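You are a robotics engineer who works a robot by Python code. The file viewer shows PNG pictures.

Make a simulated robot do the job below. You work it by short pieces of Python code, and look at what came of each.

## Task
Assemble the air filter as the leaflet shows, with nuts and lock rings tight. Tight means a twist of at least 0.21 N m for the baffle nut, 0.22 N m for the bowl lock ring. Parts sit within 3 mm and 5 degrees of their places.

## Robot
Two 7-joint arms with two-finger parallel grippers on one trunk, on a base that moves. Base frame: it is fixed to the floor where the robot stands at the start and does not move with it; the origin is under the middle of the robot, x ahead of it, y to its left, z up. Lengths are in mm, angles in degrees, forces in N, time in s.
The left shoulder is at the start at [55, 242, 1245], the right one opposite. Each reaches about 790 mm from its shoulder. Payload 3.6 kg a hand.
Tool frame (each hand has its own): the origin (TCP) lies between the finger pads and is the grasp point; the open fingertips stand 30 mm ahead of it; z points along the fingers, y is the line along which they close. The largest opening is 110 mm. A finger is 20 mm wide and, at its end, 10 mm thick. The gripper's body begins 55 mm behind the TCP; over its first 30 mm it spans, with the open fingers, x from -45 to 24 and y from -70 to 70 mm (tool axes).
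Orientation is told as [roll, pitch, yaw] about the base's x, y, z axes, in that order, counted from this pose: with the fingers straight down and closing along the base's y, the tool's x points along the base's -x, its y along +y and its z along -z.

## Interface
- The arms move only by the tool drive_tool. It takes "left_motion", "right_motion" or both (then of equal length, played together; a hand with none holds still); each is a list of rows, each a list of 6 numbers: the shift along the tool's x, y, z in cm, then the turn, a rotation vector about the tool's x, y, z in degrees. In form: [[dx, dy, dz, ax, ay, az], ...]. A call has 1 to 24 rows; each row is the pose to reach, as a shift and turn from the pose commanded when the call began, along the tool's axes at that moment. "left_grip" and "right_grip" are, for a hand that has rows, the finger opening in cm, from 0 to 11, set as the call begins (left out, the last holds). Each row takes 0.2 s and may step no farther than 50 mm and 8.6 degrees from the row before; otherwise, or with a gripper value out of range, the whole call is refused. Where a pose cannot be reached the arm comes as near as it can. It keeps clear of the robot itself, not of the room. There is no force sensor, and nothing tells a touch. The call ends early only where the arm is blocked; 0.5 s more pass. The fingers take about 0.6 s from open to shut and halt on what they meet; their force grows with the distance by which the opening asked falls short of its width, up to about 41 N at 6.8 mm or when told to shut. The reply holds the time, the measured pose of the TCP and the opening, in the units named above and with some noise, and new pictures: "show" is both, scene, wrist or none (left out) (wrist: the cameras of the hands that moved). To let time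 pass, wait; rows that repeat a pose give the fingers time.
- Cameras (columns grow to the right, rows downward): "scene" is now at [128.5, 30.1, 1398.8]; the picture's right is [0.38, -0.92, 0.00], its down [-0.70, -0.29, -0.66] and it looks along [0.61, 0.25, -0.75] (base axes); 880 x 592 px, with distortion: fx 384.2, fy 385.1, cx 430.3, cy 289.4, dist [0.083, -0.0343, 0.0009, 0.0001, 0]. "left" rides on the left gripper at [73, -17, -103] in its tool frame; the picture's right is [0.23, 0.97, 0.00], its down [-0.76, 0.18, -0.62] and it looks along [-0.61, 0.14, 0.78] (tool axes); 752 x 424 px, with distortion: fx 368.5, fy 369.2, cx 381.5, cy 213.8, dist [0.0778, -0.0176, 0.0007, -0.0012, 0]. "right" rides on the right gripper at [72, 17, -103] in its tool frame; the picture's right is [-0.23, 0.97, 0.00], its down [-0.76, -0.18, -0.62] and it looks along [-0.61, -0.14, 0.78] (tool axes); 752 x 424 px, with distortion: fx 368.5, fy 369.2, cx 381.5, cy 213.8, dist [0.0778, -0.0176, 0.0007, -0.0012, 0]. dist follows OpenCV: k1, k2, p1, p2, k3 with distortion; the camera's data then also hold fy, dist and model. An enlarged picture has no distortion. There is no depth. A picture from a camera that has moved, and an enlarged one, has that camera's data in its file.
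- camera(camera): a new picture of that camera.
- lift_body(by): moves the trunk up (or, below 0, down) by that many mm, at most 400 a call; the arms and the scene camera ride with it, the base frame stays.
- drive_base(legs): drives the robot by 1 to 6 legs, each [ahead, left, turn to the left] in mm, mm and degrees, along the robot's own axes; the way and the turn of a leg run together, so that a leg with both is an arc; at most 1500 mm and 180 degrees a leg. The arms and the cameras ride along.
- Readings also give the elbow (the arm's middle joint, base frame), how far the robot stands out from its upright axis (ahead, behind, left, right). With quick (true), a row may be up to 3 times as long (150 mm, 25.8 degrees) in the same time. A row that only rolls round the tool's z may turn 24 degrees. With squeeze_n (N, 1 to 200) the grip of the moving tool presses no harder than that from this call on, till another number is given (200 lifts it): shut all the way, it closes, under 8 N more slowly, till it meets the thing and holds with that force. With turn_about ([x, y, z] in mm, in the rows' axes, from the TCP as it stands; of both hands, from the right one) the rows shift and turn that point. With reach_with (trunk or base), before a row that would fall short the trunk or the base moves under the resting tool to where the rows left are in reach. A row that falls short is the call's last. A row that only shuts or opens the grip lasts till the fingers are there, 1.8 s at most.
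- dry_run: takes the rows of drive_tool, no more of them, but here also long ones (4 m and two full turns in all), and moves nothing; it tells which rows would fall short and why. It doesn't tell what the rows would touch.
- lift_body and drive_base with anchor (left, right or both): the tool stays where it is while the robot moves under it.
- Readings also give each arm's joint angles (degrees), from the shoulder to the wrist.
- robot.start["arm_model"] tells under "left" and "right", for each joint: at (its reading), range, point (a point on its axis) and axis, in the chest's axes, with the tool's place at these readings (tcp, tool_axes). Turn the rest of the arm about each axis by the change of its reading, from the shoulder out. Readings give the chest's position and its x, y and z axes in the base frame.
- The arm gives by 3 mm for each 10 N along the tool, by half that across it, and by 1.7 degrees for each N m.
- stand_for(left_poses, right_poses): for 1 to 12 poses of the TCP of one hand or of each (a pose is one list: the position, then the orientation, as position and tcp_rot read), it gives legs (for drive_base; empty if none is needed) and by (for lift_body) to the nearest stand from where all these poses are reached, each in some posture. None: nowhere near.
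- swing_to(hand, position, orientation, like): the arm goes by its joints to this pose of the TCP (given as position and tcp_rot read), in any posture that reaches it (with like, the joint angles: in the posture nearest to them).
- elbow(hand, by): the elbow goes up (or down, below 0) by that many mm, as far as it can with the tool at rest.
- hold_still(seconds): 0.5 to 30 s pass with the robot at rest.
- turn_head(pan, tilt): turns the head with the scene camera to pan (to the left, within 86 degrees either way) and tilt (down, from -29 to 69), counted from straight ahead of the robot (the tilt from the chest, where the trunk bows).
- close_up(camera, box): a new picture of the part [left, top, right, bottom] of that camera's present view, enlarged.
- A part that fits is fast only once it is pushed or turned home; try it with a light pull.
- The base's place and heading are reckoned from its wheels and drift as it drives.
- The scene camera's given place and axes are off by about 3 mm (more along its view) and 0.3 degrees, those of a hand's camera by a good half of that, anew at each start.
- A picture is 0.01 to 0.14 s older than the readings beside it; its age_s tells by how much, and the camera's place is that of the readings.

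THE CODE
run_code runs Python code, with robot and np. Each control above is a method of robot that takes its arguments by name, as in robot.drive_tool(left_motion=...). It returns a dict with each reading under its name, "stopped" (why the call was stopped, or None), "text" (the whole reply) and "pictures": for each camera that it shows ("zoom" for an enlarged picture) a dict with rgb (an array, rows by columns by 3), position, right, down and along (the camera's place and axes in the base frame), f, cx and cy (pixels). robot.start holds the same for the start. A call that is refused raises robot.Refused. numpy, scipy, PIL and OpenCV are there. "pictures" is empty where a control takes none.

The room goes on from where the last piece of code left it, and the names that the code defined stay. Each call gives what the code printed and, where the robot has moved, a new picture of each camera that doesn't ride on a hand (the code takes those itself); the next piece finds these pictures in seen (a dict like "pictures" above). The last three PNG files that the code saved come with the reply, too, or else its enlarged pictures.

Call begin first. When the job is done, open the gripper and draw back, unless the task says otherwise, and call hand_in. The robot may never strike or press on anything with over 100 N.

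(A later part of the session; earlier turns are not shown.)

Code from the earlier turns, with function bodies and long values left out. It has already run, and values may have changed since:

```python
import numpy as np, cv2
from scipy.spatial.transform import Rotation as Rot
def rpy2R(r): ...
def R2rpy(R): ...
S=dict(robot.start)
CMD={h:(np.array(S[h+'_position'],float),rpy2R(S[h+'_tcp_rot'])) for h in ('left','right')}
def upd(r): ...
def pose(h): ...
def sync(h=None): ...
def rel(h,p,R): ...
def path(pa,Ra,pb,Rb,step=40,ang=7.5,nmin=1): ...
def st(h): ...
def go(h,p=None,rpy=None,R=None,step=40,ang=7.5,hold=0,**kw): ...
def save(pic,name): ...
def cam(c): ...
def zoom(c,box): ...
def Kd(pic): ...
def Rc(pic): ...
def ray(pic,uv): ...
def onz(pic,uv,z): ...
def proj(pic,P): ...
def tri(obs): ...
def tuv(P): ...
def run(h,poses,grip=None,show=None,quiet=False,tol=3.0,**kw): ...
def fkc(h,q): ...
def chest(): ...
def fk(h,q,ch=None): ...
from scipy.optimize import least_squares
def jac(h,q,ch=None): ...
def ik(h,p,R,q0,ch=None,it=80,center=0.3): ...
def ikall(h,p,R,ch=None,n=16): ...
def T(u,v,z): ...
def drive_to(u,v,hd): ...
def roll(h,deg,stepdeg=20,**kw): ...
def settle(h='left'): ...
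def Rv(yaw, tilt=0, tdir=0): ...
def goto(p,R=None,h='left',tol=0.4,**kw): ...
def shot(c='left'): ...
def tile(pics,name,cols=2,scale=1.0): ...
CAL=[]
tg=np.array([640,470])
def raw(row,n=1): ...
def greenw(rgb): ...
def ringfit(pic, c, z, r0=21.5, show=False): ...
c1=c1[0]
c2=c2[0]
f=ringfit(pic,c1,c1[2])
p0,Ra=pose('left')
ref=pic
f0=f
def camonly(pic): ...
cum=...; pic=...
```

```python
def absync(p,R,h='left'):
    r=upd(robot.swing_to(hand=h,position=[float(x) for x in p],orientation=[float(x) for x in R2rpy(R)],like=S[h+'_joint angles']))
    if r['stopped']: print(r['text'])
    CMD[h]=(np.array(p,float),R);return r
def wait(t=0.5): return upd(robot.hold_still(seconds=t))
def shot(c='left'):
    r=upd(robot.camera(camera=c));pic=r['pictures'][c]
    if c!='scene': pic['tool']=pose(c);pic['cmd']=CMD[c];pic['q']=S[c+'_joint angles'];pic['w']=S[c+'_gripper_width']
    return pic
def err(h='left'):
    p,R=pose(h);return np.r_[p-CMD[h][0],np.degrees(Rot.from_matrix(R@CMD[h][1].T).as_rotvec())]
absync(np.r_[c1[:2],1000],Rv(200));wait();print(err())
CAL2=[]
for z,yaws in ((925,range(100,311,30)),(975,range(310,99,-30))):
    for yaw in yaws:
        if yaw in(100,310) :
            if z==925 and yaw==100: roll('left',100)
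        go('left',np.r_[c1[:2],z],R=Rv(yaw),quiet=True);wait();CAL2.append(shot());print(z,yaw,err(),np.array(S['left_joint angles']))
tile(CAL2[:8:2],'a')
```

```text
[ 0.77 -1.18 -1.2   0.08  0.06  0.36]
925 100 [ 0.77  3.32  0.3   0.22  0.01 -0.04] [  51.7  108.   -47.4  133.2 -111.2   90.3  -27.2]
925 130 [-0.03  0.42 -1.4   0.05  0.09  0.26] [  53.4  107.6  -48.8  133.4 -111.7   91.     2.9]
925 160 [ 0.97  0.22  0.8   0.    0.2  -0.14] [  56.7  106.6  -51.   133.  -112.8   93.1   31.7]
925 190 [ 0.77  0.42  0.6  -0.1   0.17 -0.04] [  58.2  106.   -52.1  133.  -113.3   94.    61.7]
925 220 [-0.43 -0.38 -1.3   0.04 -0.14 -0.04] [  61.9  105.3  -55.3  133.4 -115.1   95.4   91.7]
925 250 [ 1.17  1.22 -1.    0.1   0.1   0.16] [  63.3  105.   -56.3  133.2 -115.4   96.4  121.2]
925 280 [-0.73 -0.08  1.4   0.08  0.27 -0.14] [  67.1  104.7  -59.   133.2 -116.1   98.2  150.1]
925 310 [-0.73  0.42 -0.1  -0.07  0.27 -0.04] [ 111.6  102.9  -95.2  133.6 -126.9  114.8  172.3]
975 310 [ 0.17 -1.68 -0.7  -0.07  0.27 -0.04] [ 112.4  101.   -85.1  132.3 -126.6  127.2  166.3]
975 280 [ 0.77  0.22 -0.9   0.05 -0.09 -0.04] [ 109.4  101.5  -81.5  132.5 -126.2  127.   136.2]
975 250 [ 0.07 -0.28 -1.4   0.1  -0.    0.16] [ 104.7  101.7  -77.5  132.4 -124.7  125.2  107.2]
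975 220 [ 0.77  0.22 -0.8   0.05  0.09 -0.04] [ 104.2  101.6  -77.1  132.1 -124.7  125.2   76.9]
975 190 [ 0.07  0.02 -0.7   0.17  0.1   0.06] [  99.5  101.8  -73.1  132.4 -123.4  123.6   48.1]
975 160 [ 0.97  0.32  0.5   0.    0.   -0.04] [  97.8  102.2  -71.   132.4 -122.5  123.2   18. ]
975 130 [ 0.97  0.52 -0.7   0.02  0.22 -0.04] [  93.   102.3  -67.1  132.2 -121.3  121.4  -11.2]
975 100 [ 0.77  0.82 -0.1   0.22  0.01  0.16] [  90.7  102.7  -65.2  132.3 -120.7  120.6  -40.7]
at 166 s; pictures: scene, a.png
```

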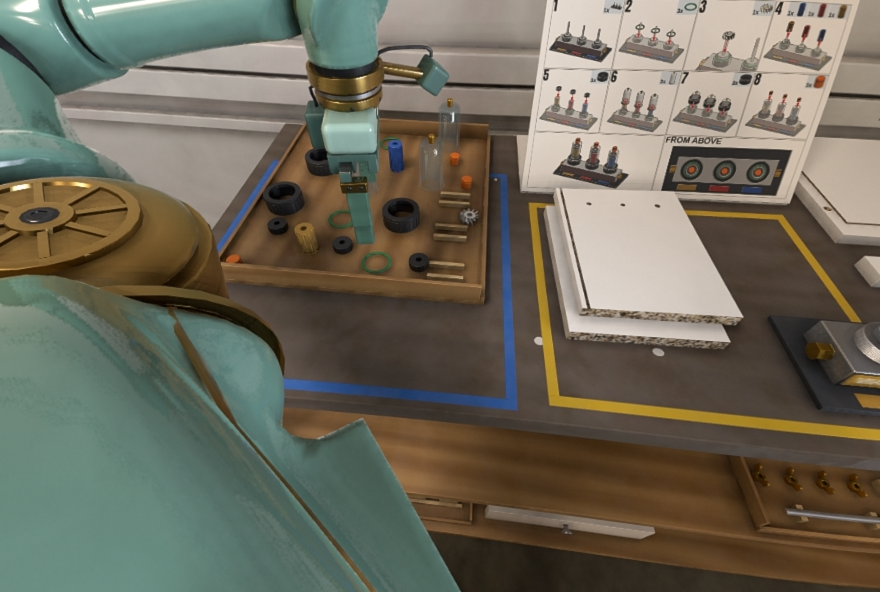

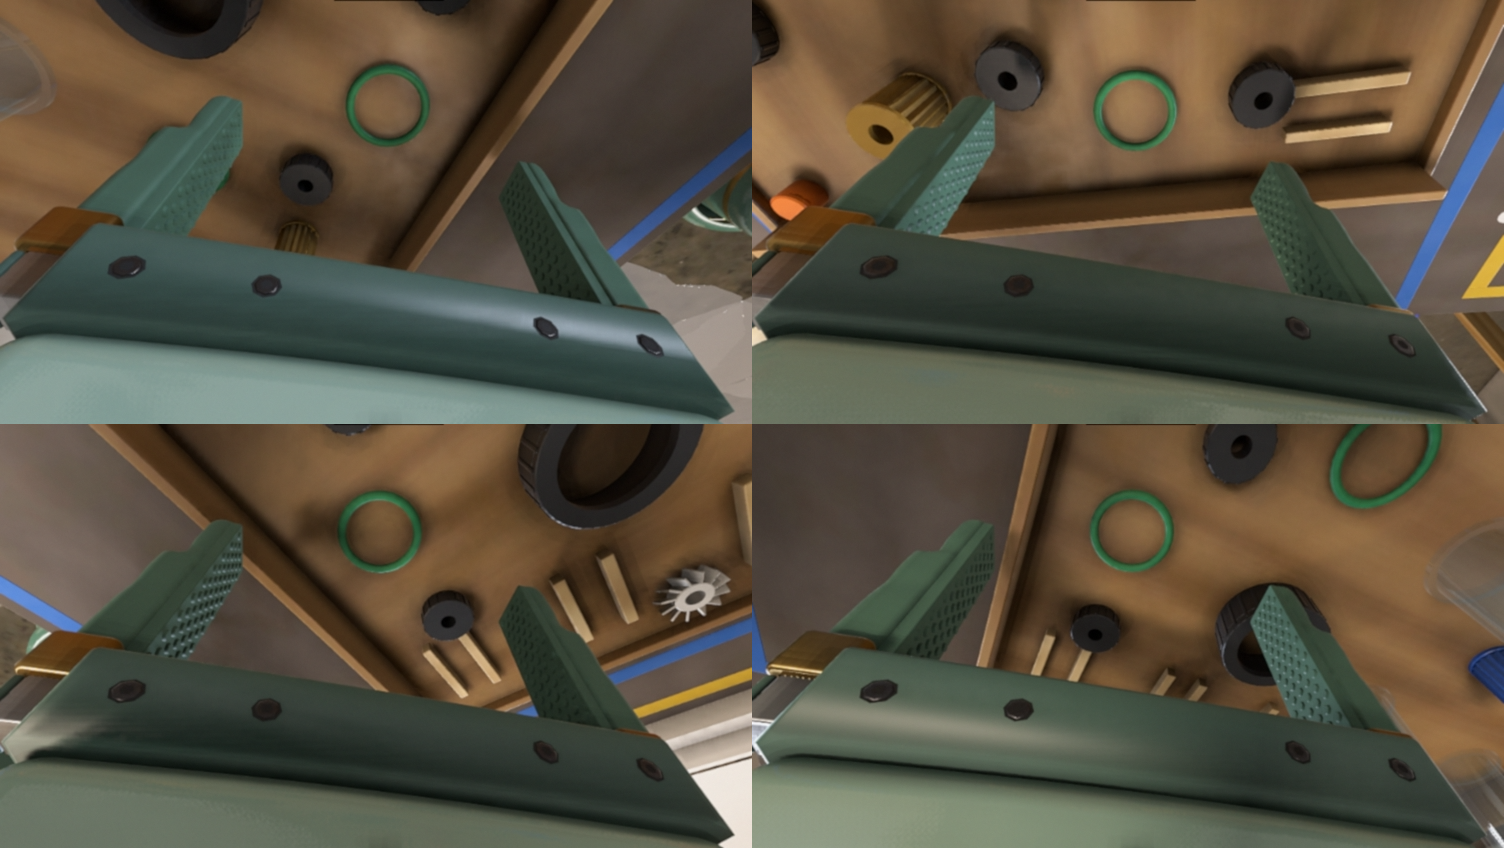

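```python
u1=tuv(c1)
for yaw,tilt,td,du,dv,z in [(100,0,0,0,-90,990),(100,0,0,-50,-60,990),(100,18,90,0,-50,960),(140,18,0,-40,0,960),(180,22,0,-30,0,960),(180,0,0,90,0,1010),(180,0,0,40,70,1010),(180,0,0,40,-70,1010),(220,18,270,0,50,970),(270,20,270,0,60,970),(270,15,90,0,30,990),(200,12,180,90,0,1000),(200,0,0,60,30,1040)]:
    go('left',T(u1[0]+du,u1[1]+dv,z),R=Rv(yaw,tilt,td),quiet=True);wait();CAL2.append(shot());print(err(),np.array(S['left_joint angles']))
Rn=np.array([[0.23,0.97,0],[-0.76,0.18,-0.62],[-0.61,0.14,0.78]]).T
ms=[(p['cmd'][1].T@(p['position']-p['cmd'][0]),p['cmd'][1].T@Rc(p)) for p in CAL2]
print(np.mean([m[0] for m in ms],0),np.std([m[0] for m in ms],0))
ms=[(p['tool'][1].T@(p['position']-p['tool'][0]),p['tool'][1].T@Rc(p)) for p in CAL2]
print(np.mean([m[0] for m in ms],0),np.std([m[0] for m in ms],0))
Rm=Rot.from_matrix([m[1] for m in ms]);print(Rm.mean().as_matrix().round(4).tolist(),np.degrees((Rm*Rm.mean().inv()).as_rotvec().std(0)))
MT0=np.mean([m[0] for m in ms],0);MR0=Rm.mean().as_matrix()
```

```text
[ 2.57 -0.26  0.3   0.31  0.06  0.06] [  90.9   81.1  -60.2  125.4 -130.7  133.8  -34.9]
[1.62 2.48 0.5  0.31 0.06 0.06] [  89.2   88.5  -56.9  137.8 -122.5  129.6  -26.3]
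[0.35 2.14 1.8  0.01 0.15 0.2 ] [  95.5   80.   -74.   125.4 -150.8  155.6  -50.9]
STOPPED/SHORT None 21.963311924022598 16.599950701560864
time_s: 172.1
left_position: [399.8, 586.0, 961.3]
left_tcp_rot: [-11.4, 2.5, 145.9]
left_gripper_width: 110.1
left_joint angles: [92.4, 97.0, -67.7, 144.0, -135.1, 126.9, -2.7]
left_elbow: [284.1, 834.0, 1117.5]
left hand out of reach, approached as far as the arm can: row 5 (row 5: joint 4 at its end (1 is at the shoulder); short by 4.0 mm and 3.0 degrees)
right_position: [107.0, -29.7, 1051.1]
right_tcp_rot: [8.3, 7.3, 20.8]
right_gripper_width: 110.1
right_joint angles: [159.8, 59.3, -128.5, 123.4, 165.0, -114.7, 41.8]
right_elbow: [-137.7, -142.2, 1239.0]
left joints allow a turn about the tool's z of: [170.0, -180.0]
trunk travel left (down, up): [-219.0, 544.0]
robot x, y, heading: [-74.5, 398.1, -30.1]
stands out: [463.0, 314.0, 623.0, 573.0]
chest position: [-2.0, 357.0, 1105.3]
chest axes: [[0.843, -0.4859, -0.2308], [0.4994, 0.8664, -0.0001], [0.2, -0.1151, 0.973]]
head pan, tilt: [55.0, 50.1]
Traceback (most recent call last):
  File "code24", line 4, in <module>
    go('left',T(u1[0]+du,u1[1]+dv,z),R=Rv(yaw,tilt,td),quiet=True);wait();CAL2.append(shot());print(err(),np.array(S['left_joint angles']))
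    ~~^^^^^^^^^^^^^^^^^^^^^^^^^^^^^^^^^^^^^^^^^^^^^^^^^^^^^^^^^^^^
  File "code2", line 46, in go
    return run(h,ps+[ps[-1]]*hold,**kw)
  File "code9", line 15, in run
    print('STOPPED/SHORT',r['stopped'],ep,er); print(r['text']); sync(h); raise RuntimeError('stopped')
                                                                          ^^^^^^^^^^^^^^^^^^^^^^^^^^^^^
RuntimeError: stopped
at 172 s; pictures: scene
```

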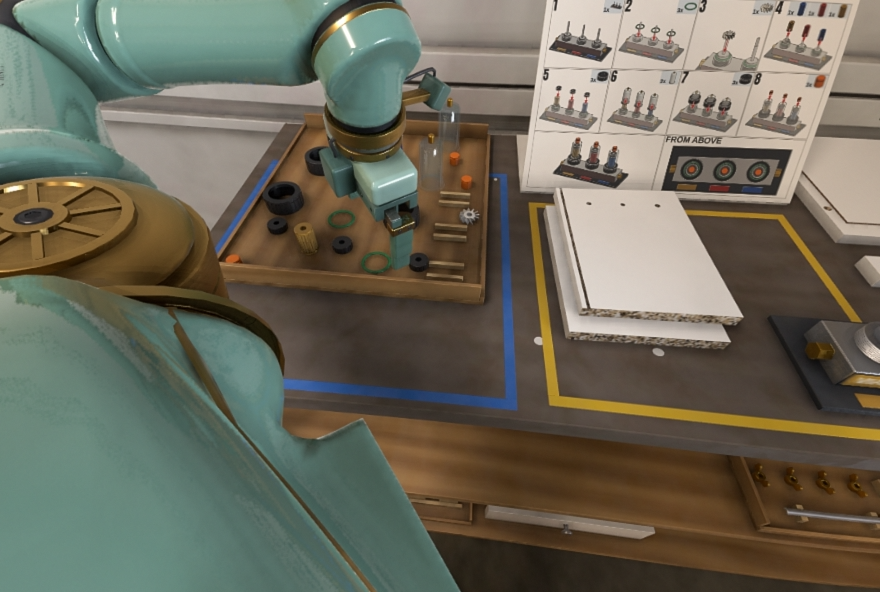

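```python
go('left',T(660,420,1000),R=Rv(160),quiet=True);absync(T(660,420,1000),Rv(180))
def dry(p,R,h='left'):
    ps=path(*CMD[h],np.array(p,float),R)
    if len(ps)>24: ps=ps[len(ps)//24::len(ps)//24+1]+[ps[-1]]
    return robot.dry_run(**{h+'_motion':[[float(x) for x in rel(h,*q)] for q in ps]})
print(dry(T(680,430,1000),Rv(180)))
print(dry(T(560,430,960),Rv(180,25,0))['text'])
```

```text
{'stopped': None, 'text': 'every row is in reach', 'every row is in reach': '', 'pictures': {}}
left hand would fall short: row 3, 4 (row 3: joint 4 at its end (1 is at the shoulder); short by 11.0 mm and 2.0 degrees; the last pose is in reach with the trunk moved by 150.0 mm; with reach_with the robot looks for a place from which the rows are in reach)
at 175 s; pictures: scene
```

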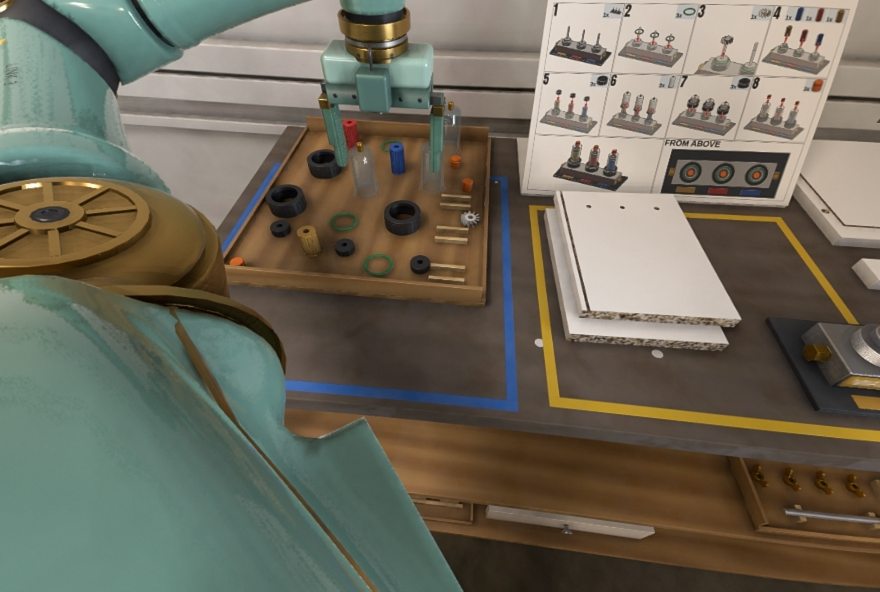

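```python
def mv(p,R=None,h='left',**kw):
    R=CMD[h][1] if R is None else R
    t=dry(p,R,h)['text']
    if 'every row is in reach' not in t: print('DRY:',t); return False
    go(h,p,R=R,quiet=True,**kw);return True
for yaw,tilt,td,u,v,z in [(180,0,0,700,430,1010),(180,0,0,660,520,1010),(180,0,0,660,370,1010),(180,18,180,680,450,990),(220,18,270,640,490,970),(270,22,270,640,500,970),(270,12,90,640,470,990),(200,0,0,720,480,1040),(180,15,0,740,470,1030),(120,20,90,680,420,1000),(90,0,0,680,400,1000)]:
    if mv(T(u,v,z),Rv(yaw,tilt,td)):
        wait();CAL2.append(shot());print(err(),np.array(S['left_joint angles']))
ms=[(p['cmd'][1].T@(p['position']-p['cmd'][0]),p['cmd'][1].T@Rc(p)) for p in CAL2]
print(np.mean([m[0] for m in ms],0),np.std([m[0] for m in ms],0))
MT0=np.mean([m[0] for m in ms],0);Rm=Rot.from_matrix([m[1] for m in ms]);MR0=Rm.mean().as_matrix();print(np.degrees((Rm*Rm.mean().inv()).as_rotvec().std(0)))
ms=[(p['tool'][1].T@(p['position']-p['tool'][0]),p['tool'][1].T@Rc(p)) for p in CAL2]
print(np.mean([m[0] for m in ms],0),np.std([m[0] for m in ms],0))
Rm=Rot.from_matrix([m[1] for m in ms]);print(Rm.mean().as_matrix().round(4).tolist(),np.degrees((Rm*Rm.mean().inv()).as_rotvec().std(0)))
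OBS=[]
for i,p in enumerate(CAL2):
    for j,c in enumerate((c1,c2)):
        try: f=ringfit(p,c,848.5,19)
        except Exception as ex: f=None
        if f and f['n']>55 and f['res']<0.15: OBS.append((i,j,f['uv']));print(i,j,f['c'],round(f['r'],2),round(f['w'],2),f['n'],round(f['res'],2))
```

```text
[ 0.4   0.87  0.1   0.16  0.16 -0.04] [  87.4   91.7  -56.   107.3 -135.7  137.    14.4]
[ 0.9  -0.38  0.    0.16  0.16 -0.04] [  90.3  111.7  -61.6  117.2 -123.9  128.2   11.6]
[-0.27 -2.81  1.4   0.16  0.16 -0.04] [  87.1   82.7  -52.8  114.  -138.9  142.7   25.4]
[-1.56 -2.3   0.3  -0.08 -0.35 -0.08] [  80.6   92.5  -55.2  100.2 -127.3  143.2    5.7]
[-0.59  1.38  0.4  -0.15 -0.16  0.12] [ 101.6  119.6  -78.9  123.4 -103.8   99.3   63.3]
[-0.24 -0.94 -0.4   0.06 -0.17  0.24] [ 106.8  122.1  -82.5  122.4 -102.7   99.5  110. ]
[-2.08 -0.77 -0.9  -0.07  0.18 -0.1 ] [  77.6   99.7  -52.1  123.  -137.9  141.7  109. ]
[-1.13  2.36 -0.7  -0.01 -0.14 -0.04] [  69.6   98.6  -37.   101.3 -133.8  138.3   23.1]
[-0.02 -0.01 -1.8   0.09  0.03  0.09] [  72.7  101.7  -43.6  109.7 -131.6  117.9   19.4]
[ 0.51 -1.22  0.   -0.04  0.12  0.03] [  -1.7  113.7   12.9  109.3 -117.4  122.4  -29.5]
[ 0.32  0.33 -0.2   0.13 -0.06 -0.14] [  18.3   98.1    5.4  111.8 -119.   119.   -58.5]
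[  72.71  -17.13 -102.84] [1.26 1.65 0.76]
[0.16 0.17 0.11]
[  72.71  -16.75 -103.05] [0.9  1.12 0.83]
[[0.2275, -0.7616, -0.6068], [0.9738, 0.178, 0.1418], [0.0, -0.6232, 0.7821]] [0.07 0.07 0.08]
0 0 [416.61 611.49] 19.1 4.06 72 0.04
1 0 [417.68 610.27] 18.96 4.1 72 0.04
1 1 [476.15 708.29] 18.93 4.7 56 0.03
2 0 [417.9  610.53] 18.94 4.14 72 0.05
3 0 [417.79 609.87] 18.97 4.21 72 0.05
4 0 [418.22 608.56] 19.09 4.26 72 0.03
5 0 [418.8  608.91] 19.09 4.21 72 0.04
6 0 [419.81 610.32] 18.96 4.19 72 0.04
7 0 [418.92 608.97] 18.91 4.13 72 0.04
7 1 [477.1  706.71] 18.88 4.64 66 0.02
8 0 [418.65 609.81] 19.05 4.19 72 0.04
8 1 [477.3  708.39] 19.02 4.48 72 0.03
9 0 [419.43 608.66] 18.99 4.11 72 0.04
10 0 [419.14 609.07] 18.96 4.17 72 0.04
11 0 [418.02 609.7 ] 19.07 4.24 72 0.04
12 0 [417.59 608.34] 19.07 4.18 72 0.05
13 0 [417.   610.07] 19.04 4.09 72 0.07
14 0 [417.05 610.84] 19.04 4.01 72 0.05
15 0 [418.35 611.45] 19.07 4.02 72 0.03
16 0 [417.34 610.76] 18.99 4.41 72 0.06
17 0 [416.06 611.33] 19.07 4.19 72 0.04
18 0 [416.05 613.26] 19.2 4.63 72 0.05
19 0 [417.21 610.17] 19.04 4.4 72 0.05
19 1 [475.91 708.66] 19.01 4.35 72 0.04
20 0 [416.66 610.46] 18.94 4.38 72 0.06
21 0 [417.34 609.71] 19.11 4.28 72 0.06
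22 0 [417.17 608.64] 19.05 4.5 72 0.08
23 0 [416.8  607.95] 19.01 4.52 72 0.05
24 0 [419.15 609.26] 19.07 4.63 72 0.04
25 0 [419.48 609.96] 19.05 4.21 72 0.04
25 1 [478.18 708.56] 19.02 4.29 72 0.03
26 0 [417.91 609.64] 19.06 4.57 72 0.07
26 1 [476.98 708.22] 19.04 4.32 72 0.04
27 1 [476.79 708.07] 18.97 4.28 72 0.05
28 0 [415.3  611.11] 19.05 4.69 72 0.07
28 1 [474.12 709.74] 19.05 4.38 72 0.06
29 0 [417.97 611.31] 18.97 4.08 72 0.05
29 1 [476.75 709.36] 18.86 4.76 72 0.06
at 198 s; pictures: scene
```

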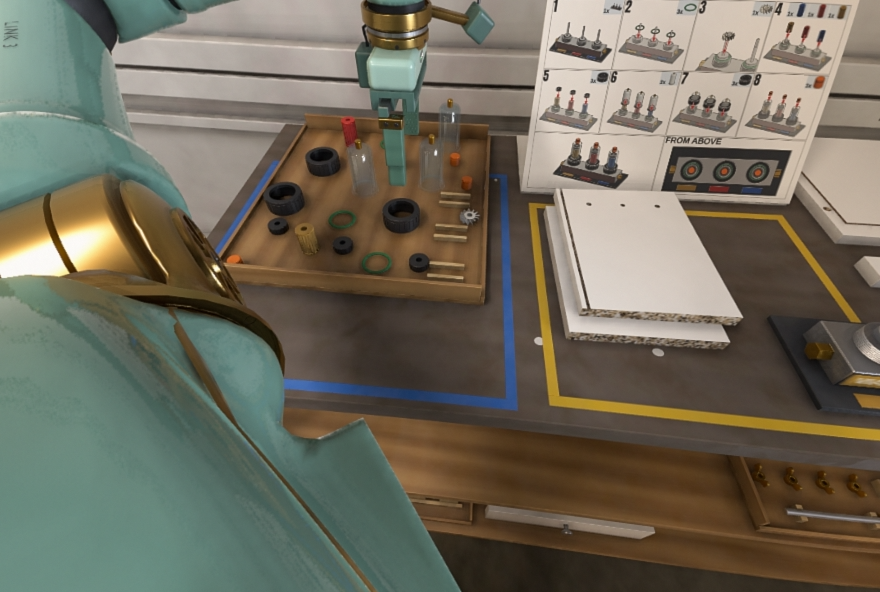

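```python
MR0=Rm.mean().as_matrix();MT0=np.array([72.8,-17.0,-103.0])
def toolest(p,MT=MT0,MR=MR0):
    Rb=Rc(p)@MR.T;Ra=p['tool'][1]
    R=Rot.from_matrix([Ra,Rb]).mean().as_matrix()
    return (p['tool'][0]+(p['position']-Rb@MT))/2,R
def nrm(pic,uv):
    K,d=Kd(pic);n=cv2.undistortPointsIter(np.array(uv,float).reshape(-1,1,2),K,d,None,None,(3,50,1e-9)).reshape(-1,2);return np.c_[n,np.ones(len(n))]
TE=[toolest(p) for p in CAL2];NO=[(i,j,nrm(CAL2[i],uv[::3])) for i,j,uv in OBS]
N=len(CAL2)
def resid(x,ret=False):
    mt=MT0+x[:3];mr=Rot.from_rotvec(np.radians(x[3:6])).as_matrix()@MR0
    cs=[np.r_[x[6:8],x[10]],np.r_[x[8:10],x[10]]];r=x[11];D=x[12:].reshape(N,6)
    out=[x[:3]/1.5,x[3:6]/0.2,(D[:,:3]/0.5).ravel(),(D[:,3:]/0.08).ravel()]
    dR=Rot.from_rotvec(np.radians(D[:,3:])).as_matrix()
    for i,j,n in NO:
        R=dR[i]@TE[i][1];o=TE[i][0]+D[i,:3]+R@mt;v=n@(R@mr).T
        P=o+v*((cs[j][2]-o[2])/v[:,2])[:,None]
        out.append((np.linalg.norm(P[:,:2]-cs[j][:2],axis=1)-r)/0.2)
    return np.concatenate(out)
x0=np.r_[np.zeros(6),418,610,477,708,848.5,19,np.zeros(6*N)]
s=least_squares(resid,x0);cov=np.linalg.inv(s.jac.T@s.jac)
print(s.x[:12]);print(np.sqrt(np.diag(cov))[:12]);D=s.x[12:].reshape(N,6);print(D.std(0))
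MT=MT0+s.x[:3];MR=Rot.from_rotvec(np.radians(s.x[3:6])).as_matrix()@MR0
true=np.array([TE[i][0]+D[i,:3] for i in range(N)]);print('true-cmd',(true-np.array([p['cmd'][0] for p in CAL2])).std(0),(true-np.array([p['cmd'][0] for p in CAL2])).mean(0))
```

```text
[  0.96  -0.35  -2.39   0.03   0.06  -0.07 417.93 610.21 476.65 708.95 850.3   19.06]
[0.31 0.28 0.68 0.06 0.06 0.09 0.11 0.12 0.2  0.21 0.68 0.03]
[0.32 0.37 0.3  0.03 0.02 0.02]
true-cmd [0.82 1.19 0.6 ] [ 0.52  0.28 -0.14]
at 198 s; pictures: none, as the robot has not moved
```

```python
def setcam(pic,p,R):
    q=dict(pic);M=R@MR;q.update(position=p+R@MT,right=M[:,0],down=M[:,1],along=M[:,2]);return q
def intool(pic): return setcam(pic,np.zeros(3),np.eye(3))
def W(pic):
    p,R=toolest(pic);q=setcam(pic,p,R);q['tp']=p;q['tR']=R;return q
def wzoom(box,c='left'):
    r=upd(robot.close_up(camera=c,box=[int(b) for b in box]));pic=r['pictures']['zoom'];pic['tool']=pose(c);pic['cmd']=CMD[c];pic['w']=S[c+'_gripper_width'];return pic
def grip(w,n=1,h='left',**kw):
    r=upd(robot.drive_tool(**{h+'_motion':[[0]*6]*n,h+'_grip':w/10},**kw));return S[h+'_gripper_width']
def draw(pic,polys,name=None,col=(255,0,0),pts=None):
    im=np.ascontiguousarray(pic['rgb'] if isinstance(pic,dict) else pic).copy()
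    for P in polys:
        uv=proj(pic,np.array(P,float));cv2.polylines(im,[np.round(uv*16).astype(np.int32)],False,col,1,cv2.LINE_AA,4)
    if pts is not None:
        for u in pts: cv2.circle(im,(int(round(u[0]*4)),int(round(u[1]*4))),6,(0,255,255),-1,cv2.LINE_AA,2)
    if name: save(im,name)
    return im
def fingerlines(w): return [[(10,s*w/2,-20),(10,s*w/2,30),(-10,s*w/2,30),(-10,s*w/2,-20)] for s in(1,-1)]+[[(10,s*w/2,30),(10,s*(w/2+10),30),(10,s*(w/2+10),0)] for s in(1,-1)]
za=wzoom([170,85,290,165]);zb=wzoom([470,150,590,230])
ims=[draw(intool(z),fingerlines(110)) for z in(za,zb)]
print(grip(20));wait();zc=wzoom([300,100,480,220]);ims.append(draw(intool(zc),fingerlines(zc['w'])))
print(grip(0));wait();zd=wzoom([300,100,480,220]);ims.append(draw(intool(zd),fingerlines(zd['w'])))
tile(ims,'a')
```

```text
19.9
0.1
at 200 s; pictures: scene, a.png
```

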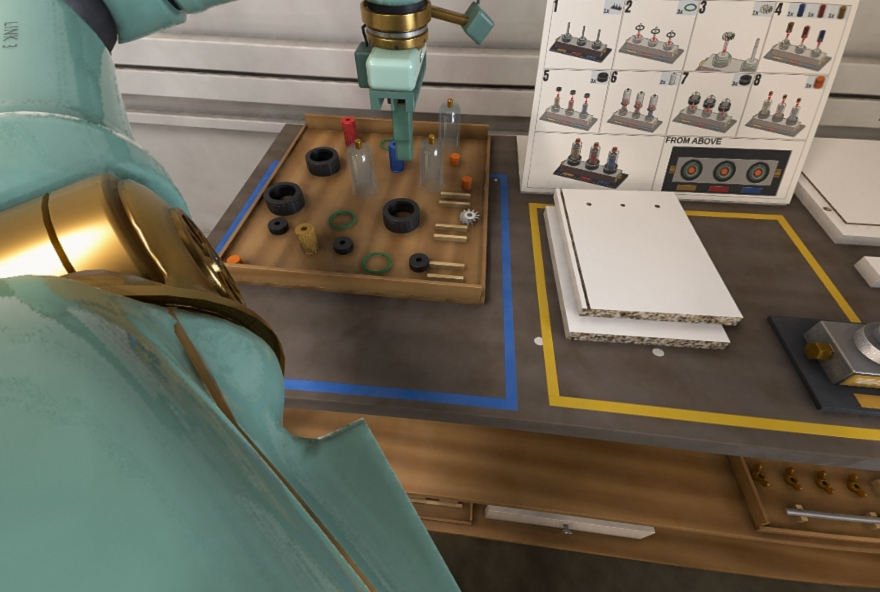

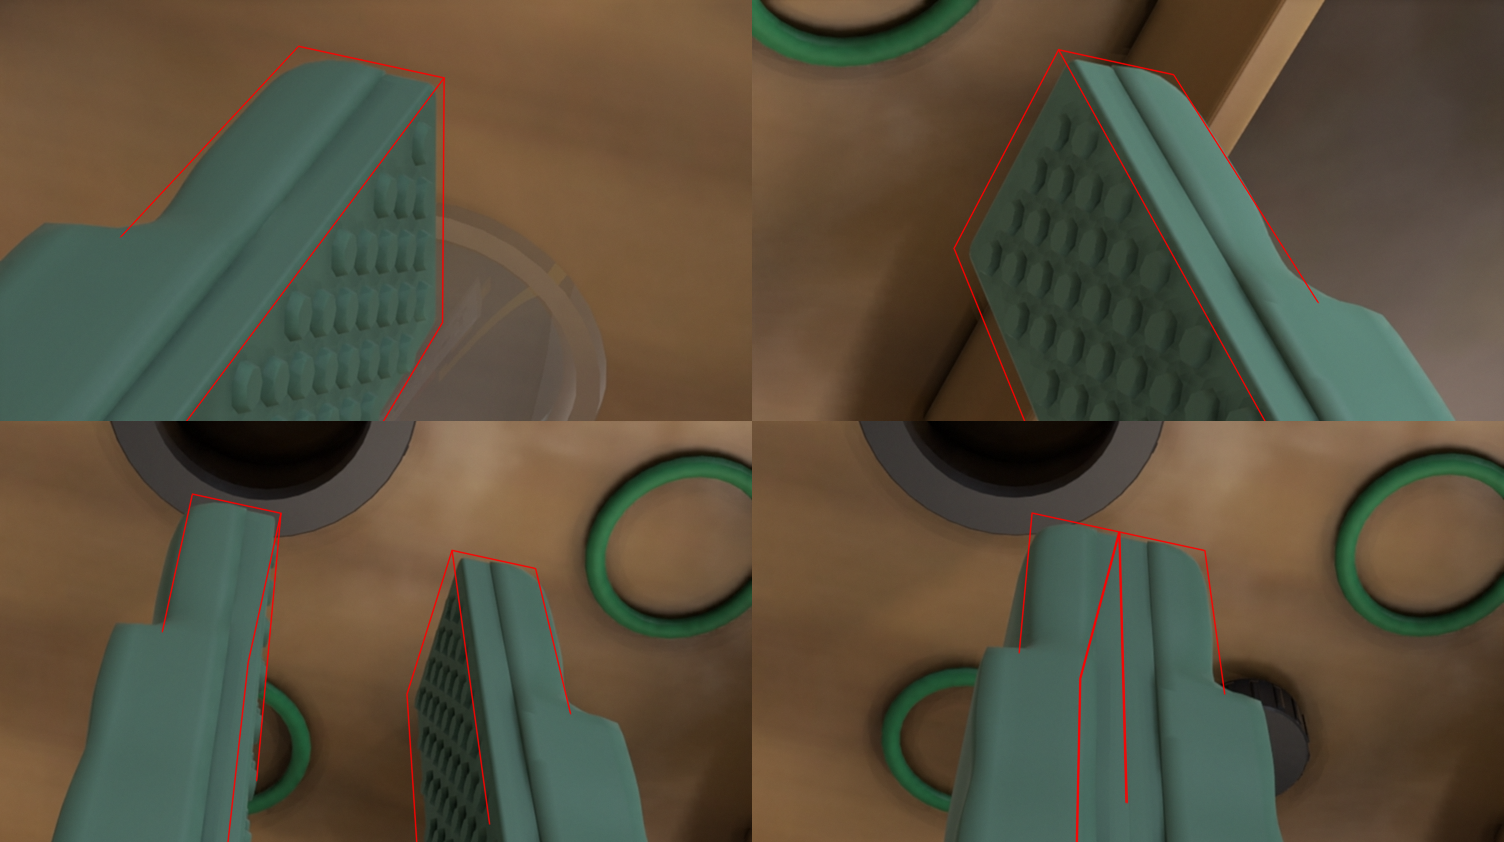

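```python
grip(110)
ZF=848.3
def look(P,size=70,c='left',pic=None):
    # enlarged picture round world point P, 'size' mm high
    if c=='scene': b=shot('scene')
    else: b=W(shot(c))
    uv=proj(b,P);d=(np.array(P)-b['position'])@b['along'];hh=max(size/2*b['f']/d,b['rgb'].shape[0]/12*0.9)
    Hh,Ww=b['rgb'].shape[:2];hw=hh*1.3
    box=[max(0,uv[0]-hw),max(0,uv[1]-hh),min(Ww,uv[0]+hw),min(Hh,uv[1]+hh)]
    if c=='scene': return zoom('scene',box)
    return W(wzoom(box,c))
def crop(im,pic,P,half=210):
    uv=proj(pic,P);x=int(np.clip(uv[0]-half,0,max(0,im.shape[1]-2*half)));return im[:,x:x+2*half]
mv(T(690,330,990),Rv(90));wait()
A={}
A['ring1']=look(T(695,411,860),80);A['bowl1']=look(T(771,490,890),130)
mv(T(600,340,960),Rv(90));wait()
A['nut2']=look(T(622,486,855),50);A['yel']=look(T(622,548,870),70)
tile([A[k] for k in A],'a')
for k in A: print(k,A[k]['rgb'].shape,A[k]['f'])
```

```text
ring1 (421, 752, 3) 1472.1
bowl1 (421, 752, 3) 955.9
nut2 (421, 752, 3) 2434.6
yel (421, 752, 3) 1966.2
at 204 s; pictures: scene, a.png
```

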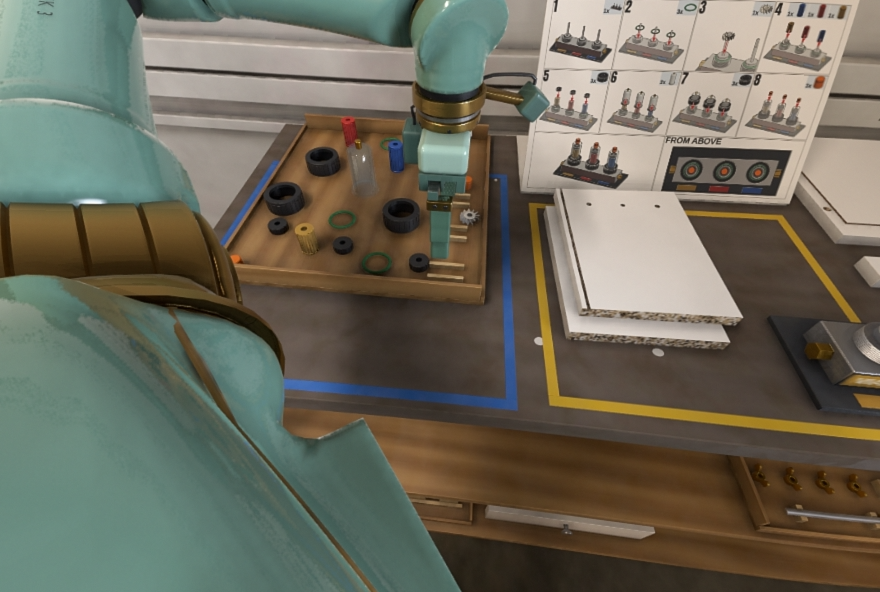

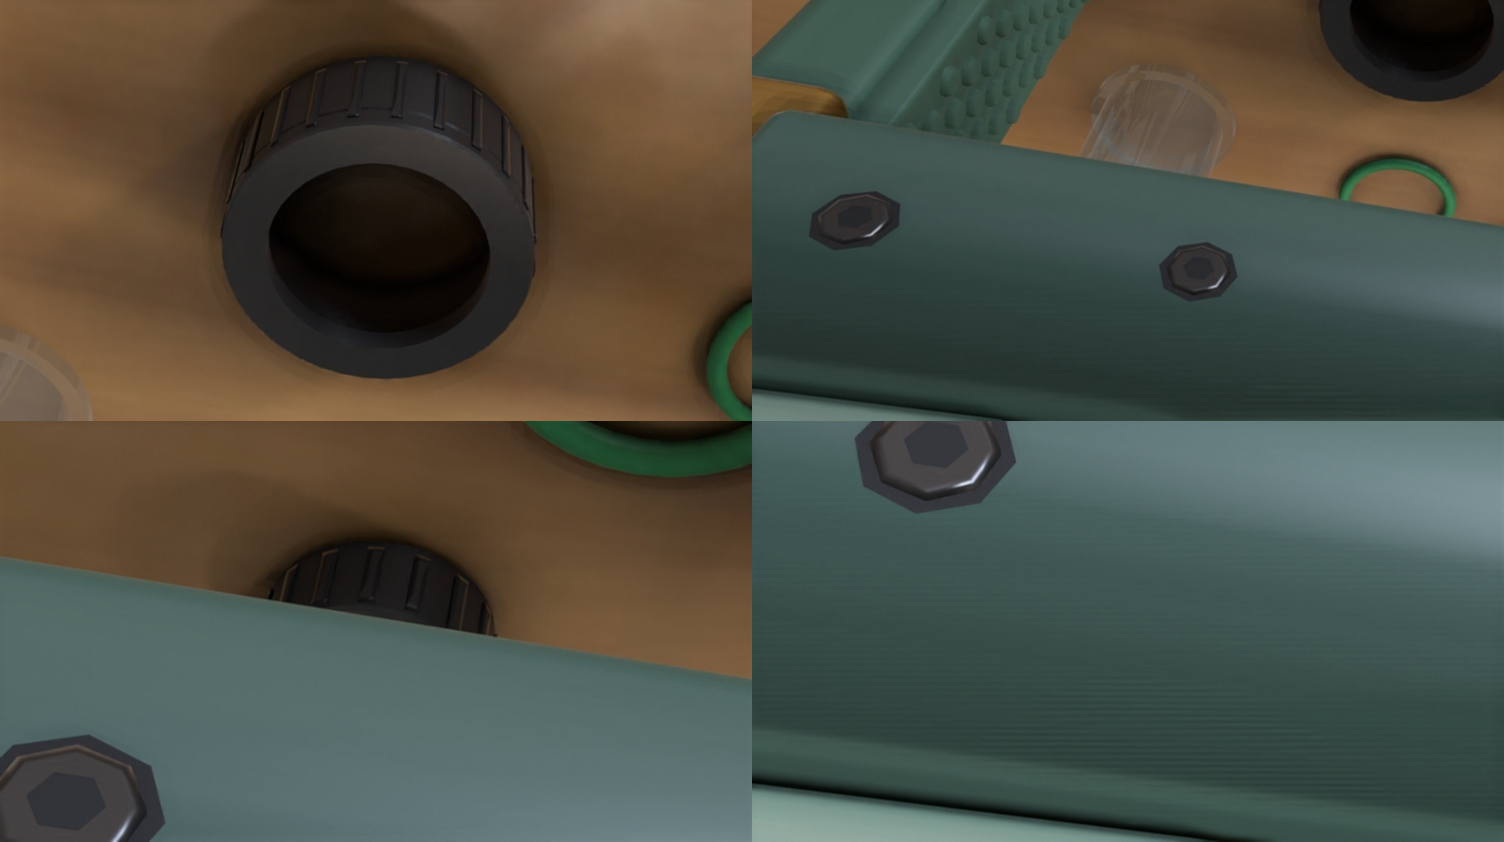

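```python
from scipy.ndimage import gaussian_filter1d
def handmask(pic):
    if 'tool' not in pic: return np.zeros(pic['rgb'].shape[:2],bool)
    q=intool(pic);w=pic['w'];m=np.zeros(pic['rgb'].shape[:2],np.uint8)
    for s in(1,-1):
        for (za,zb,t) in((30.5,4,10.5),(8,-55,16.5)):
            P=np.array([(x,s*y,z) for x in(-10.3,10.3) for y in(w/2-0.3,w/2+t) for z in(za,zb)])
            cv2.fillConvexPoly(m,cv2.convexHull(np.clip(proj(q,P),-9e3,9e3).astype(np.int32)),1)
    a=ray(intool(CAL2[0]),np.array([(95,222),(660,310),(660,420),(95,420)],float))*100+MT
    cv2.fillConvexPoly(m,cv2.convexHull(np.clip(proj(q,a),-2e4,2e4).astype(np.int32)),1)
    return cv2.dilate(m,np.ones((5,5),np.uint8))>0
def curve(pic,c,n=None):
    # c: ('c',x,y,z,r,a0,a1) arc, angles from the direction to the camera; ('s',x,y,z0,z1,r) both flanks
    o=pic['position'];az=np.arctan2(o[1]-c[2],o[0]-c[1])
    if c[0]=='c':
        _,x,y,z,r,a0,a1=c[:7];a=az+np.radians(np.linspace(a0,a1,n or max(6,int(abs(a1-a0)/5))))
        return np.c_[x+r*np.cos(a),y+r*np.sin(a),np.full(len(a),z)],np.c_[-np.sin(a),np.cos(a),0*a]
    _,x,y,z0,z1,r,sg=c[:7];d=np.hypot(o[1]-y,o[0]-x);a=az+sg*np.arccos(min(r/d,0.99));z=np.linspace(z0,z1,n or 14)
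    return np.c_[0*z+x+r*np.cos(a),0*z+y+r*np.sin(a),z],np.tile([0,0,1.],(len(z),1))
def arc(x,y,z,r,a0=0,a1=355): return [('c',x,y,z,r,a0,a1)]
def flank(x,y,z0,z1,r): return [('s',x,y,z0,z1,r,1),('s',x,y,z0,z1,r,-1)]
def efit(pics,model,x0,ranges=(3,1.5,0.8,0.4),prior=None,name=None,mask=True,verbose=True,gam=0.5):
    x=np.array(x0,float)
    F=[cv2.GaussianBlur(((p['rgb']/255.)**gam).astype(np.float32),(0,0),0.8) for p in pics]
    M=[handmask(p) if mask else np.zeros(p['rgb'].shape[:2],bool) for p in pics]
    for rg in ranges:
        E=[]
        for i,p in enumerate(pics):
            Hh,Ww=p['rgb'].shape[:2]
            for j,c in enumerate(model(x)):
                P,t=curve(p,c);uv=proj(p,P);tv=proj(p,P+t*0.1)-uv;tv/=np.linalg.norm(tv,axis=1)[:,None];nv=np.c_[-tv[:,1],tv[:,0]]
                sc=p['f']/np.mean((P-p['position'])@p['along']);L=max(rg*sc,2.0);ss=np.arange(-L-2,L+2.01,0.5)
                v=0
                for off in(-2,-1,0,1,2):
                    G=(uv[:,None]+off*tv[:,None]+ss[None,:,None]*nv[:,None]).astype(np.float32)
                    v=v+cv2.remap(F[i],G[...,0],G[...,1],cv2.INTER_LINEAR,borderMode=cv2.BORDER_REPLICATE)/5
                g=np.linalg.norm(np.gradient(v,axis=1),axis=2)*2
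                k=np.argmax((g*np.exp(-0.5*(ss/L)**2))[:,3:-3],1)+3;ar=np.arange(len(k))
                for _ in range(3): k=np.clip(k+(g[ar,k+1]>g[ar,k]).astype(int)-(g[ar,k-1]>g[ar,k]),1,len(ss)-2)
                gm=g[ar,k];den=g[ar,k-1]-2*gm+g[ar,k+1];sub=np.clip(0.5*(g[ar,k-1]-g[ar,k+1])/np.minimum(den,-1e-9),-1,1)
                e=uv+nv*(ss[k]+0.5*sub)[:,None]
                ok=(e[:,0]>2)&(e[:,0]<Ww-3)&(e[:,1]>2)&(e[:,1]<Hh-3)&(gm>0.006)
                ok[ok]&=~M[i][e[ok,1].astype(int),e[ok,0].astype(int)]
                E.append((i,j,ok,e,nv,sc,len(P)))
        def res(x,sep=False):
            m=model(x);out=[(((proj(pics[i],curve(pics[i],m[j],n)[0])-e)*nv).sum(1)/sc)[ok] for i,j,ok,e,nv,sc,n in E]
            if sep: return out
            if prior is not None: out.append(np.array(prior(x)))
            return np.concatenate(out+[(x-np.array(x0))*1e-3])
        x=least_squares(res,x,loss='cauchy',f_scale=max(rg/5,0.08)).x
    rs=res(x,True);allr=np.concatenate(rs);info=dict(n=len(allr),inl=int((np.abs(allr)<0.15).sum()),per=[(len(r),round(float(np.median(np.abs(r))),2) if len(r) else None) for r in rs])
    ims=[draw(p,[curve(p,c,40)[0] for c in model(x)]) for p in pics]
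    info['ims']=ims
    if name: tile(ims,name,cols=min(2,len(ims)))
    if verbose: print('fit',x,'inl',info['inl'],'/',info['n'],info['per'])
    return x,info
p=A['ring1'];c=onz(p,(379,249),872);print(c)
m=lambda x: arc(x[0],x[1],x[2],x[3],100,260)+arc(x[0],x[1],x[2],x[3]-0.3,-80,80)+arc(x[0],x[1],x[2],x[4])+arc(x[0],x[1],ZF,x[3]-0.3,-70,70)
x,_=efit([p],m,[c[0],c[1],872,28,19.5],name='a');print(x[2]-ZF,tuv([x[0],x[1],0]))
```

```text
[516.37 619.56 872.  ]
fit [515.31 621.88 869.73  29.66  19.5 ] inl 66 / 162 [(32, 0.21), (31, 0.2), (71, 0.34), (28, 0.12)]
21.43012060120907 [693.6  413.74   0.  ]
at 204 s; pictures: a.png
```

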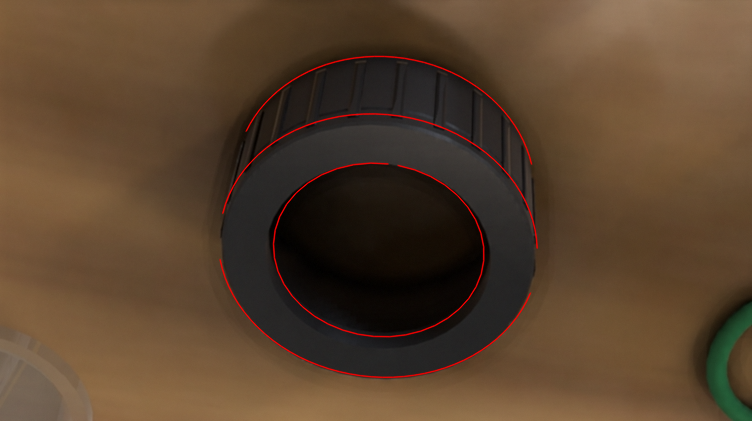

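```python
def bright(im,g=0.6): return ((im/255.)**g*255).astype(np.uint8)
m=lambda x: arc(x[0],x[1],x[2],x[3],100,260)+arc(x[0],x[1],x[2],x[4],-80,80)+arc(x[0],x[1],ZF,x[5],-70,70)
c=onz(p,(379,249),874)
x,i1=efit([p],m,[c[0],c[1],874,28.5,20.3,29.3],ranges=(1.5,0.8,0.4));print(x[2]-ZF,tuv([x[0],x[1],0]))
ims=[bright(i1['ims'][0])]
mv(T(620,470,980),Rv(90));wait()
A['nut2']=look(T(622,486,855),40);A['yel']=look(T(622,548,870),60)
mv(T(770,440,1010),Rv(90));wait()
A['bowl1']=look(T(771,490,895),90)
tile(ims+[bright(A['nut2']['rgb']),A['yel'],A['bowl1']],'a')
```

```text
fit [516.61 619.   876.02  28.01  20.1   29.23] inl 74 / 92 [(32, 0.04), (32, 0.03), (28, 0.21)]
27.721128988976147 [693.87 410.6    0.  ]
at 208 s; pictures: scene, a.png
```

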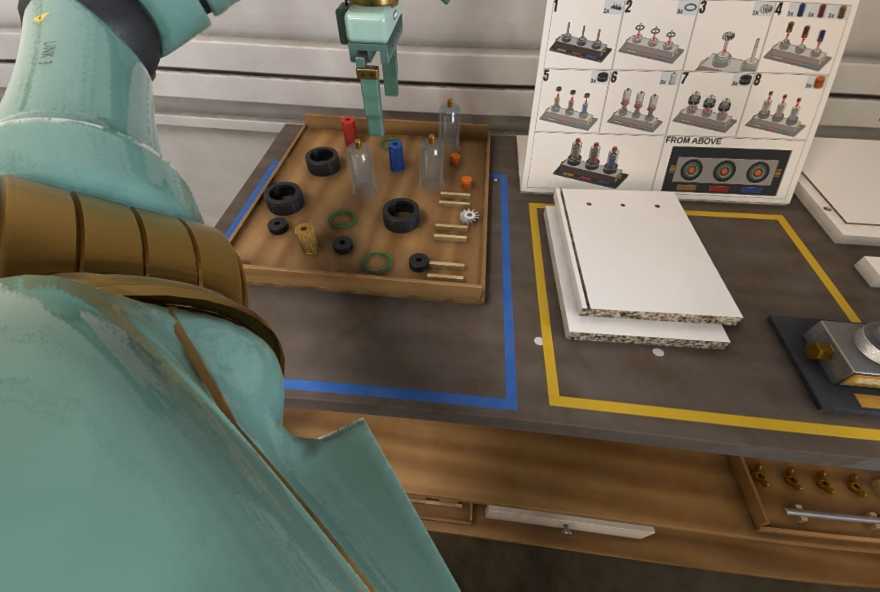

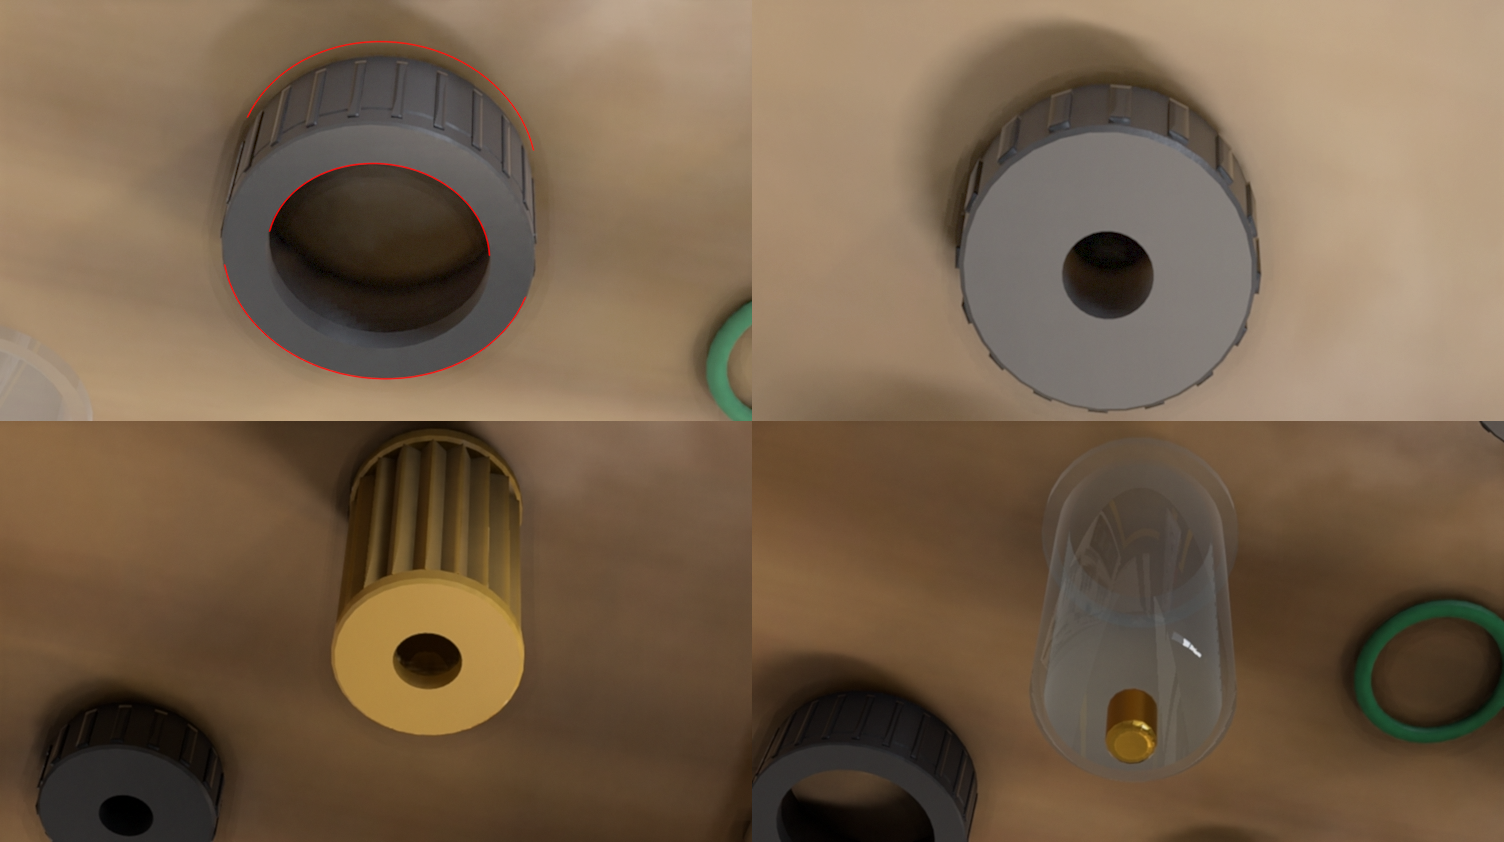

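```python
def pfit(items,x0):
    # items: (pic, [uv...], f(x)->(cx,cy,z,r))
    def res(x):
        o=[]
        for pic,uv,f in items:
            cx,cy,z,r=f(x);P=onz(pic,np.array(uv,float).reshape(-1,2),z);o.append(np.hypot(P[:,0]-cx,P[:,1]-cy)-r)
        return np.concatenate(o)
    s=least_squares(res,x0);print('pfit',s.x,np.abs(s.fun).max().round(2));return s.x
p=A['ring1']
x=pfit([(p,[(385,379),(222,250),(534,250),(376,124)],lambda x:(x[0],x[1],x[2],x[3])),(p,[(376,163),(269,240),(490,248),(383,347)],lambda x:(x[0],x[1],x[2],x[4])),(p,[(379,56)],lambda x:(x[0],x[1],ZF,x[3]+0.2)),(p,[(382,332)],lambda x:(x[0],x[1],x[5],x[4]))],[516,619,872,28,20,868])
print('ring h',x[2]-ZF,'lip',x[2]-x[5])
p=A['nut2'];c=T(622,486,0)
x=pfit([(p,[(1108-752,410),(960-752,270),(1257-752,272),(1112-752,128)],lambda x:(x[0],x[1],x[2],x[3])),(p,[(1108-752,232),(1062-752,274),(1154-752,275),(1107-752,319)],lambda x:(x[0],x[1],x[2],x[4])),(p,[(1112-752,84)],lambda x:(x[0],x[1],ZF,x[3]))],[c[0],c[1],860,14,4])
print('nut h',x[2]-ZF)
p=A['yel'];c=T(622,548,0)
x=pfit([(p,[(427,735-421),(332,655-421),(524,658-421),(430,576-421)],lambda x:(x[0],x[1],x[2],x[3])),(p,[(428,633-421),(393,660-421),(462,661-421),(427,689-421)],lambda x:(x[0],x[1],x[2],x[4])),(p,[(437,429-421)],lambda x:(x[0],x[1],ZF,x[3]))],[c[0],c[1],885,13,5])
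print('yel h',x[2]-ZF)
p=A['bowl1'];c=T(771,490,0)
x=pfit([(p,[(1143-752,436-421),(1042-752,528-421),(1238-752,528-421)],lambda x:(x[0],x[1],ZF,x[2])),(p,[(1131-752,764-421),(1106-752,741-421),(1156-752,742-421)],lambda x:(x[0],x[1],x[3],x[4])),(p,[(1133-752,688-421)],lambda x:(x[0],x[1],x[5],x[4])),(p,[(1031-752,690-421),(1237-752,690-421),(1131-752,781-421)],lambda x:(x[0],x[1],x[6],x[7]))],[c[0],c[1],22,945,4,935,925,19])
print('bowl',x[3]-ZF,x[5]-ZF,x[6]-ZF)
b=look(T(790,430,895),110,'scene');A['sb']=b
mv(T(740,270,990),Rv(90));wait()
A['cap2']=look(T(796,311,858),35);A['vane']=look(T(706,301,852),40)
tile([A['cap2'],A['vane']],'a');save(b,'b')
```

```text
pfit [515.38 621.14 872.71  28.49  20.46 867.98] 0.23
ring h 24.40644204422665 lip 4.724338619327682
pfit [423.42 670.79 860.12  13.97   4.32] 0.17
nut h 11.81559146134532
pfit [400.39 713.49 887.31  12.7    4.53] 0.37
yel h 39.0103610432235
pfit [561.86 718.23  23.63 937.7    4.57 926.02 922.31  19.79] 0.19
bowl 89.39813244006564 77.71863013553696 74.00764059560436
at 210 s; pictures: scene, a.png, b.png
```

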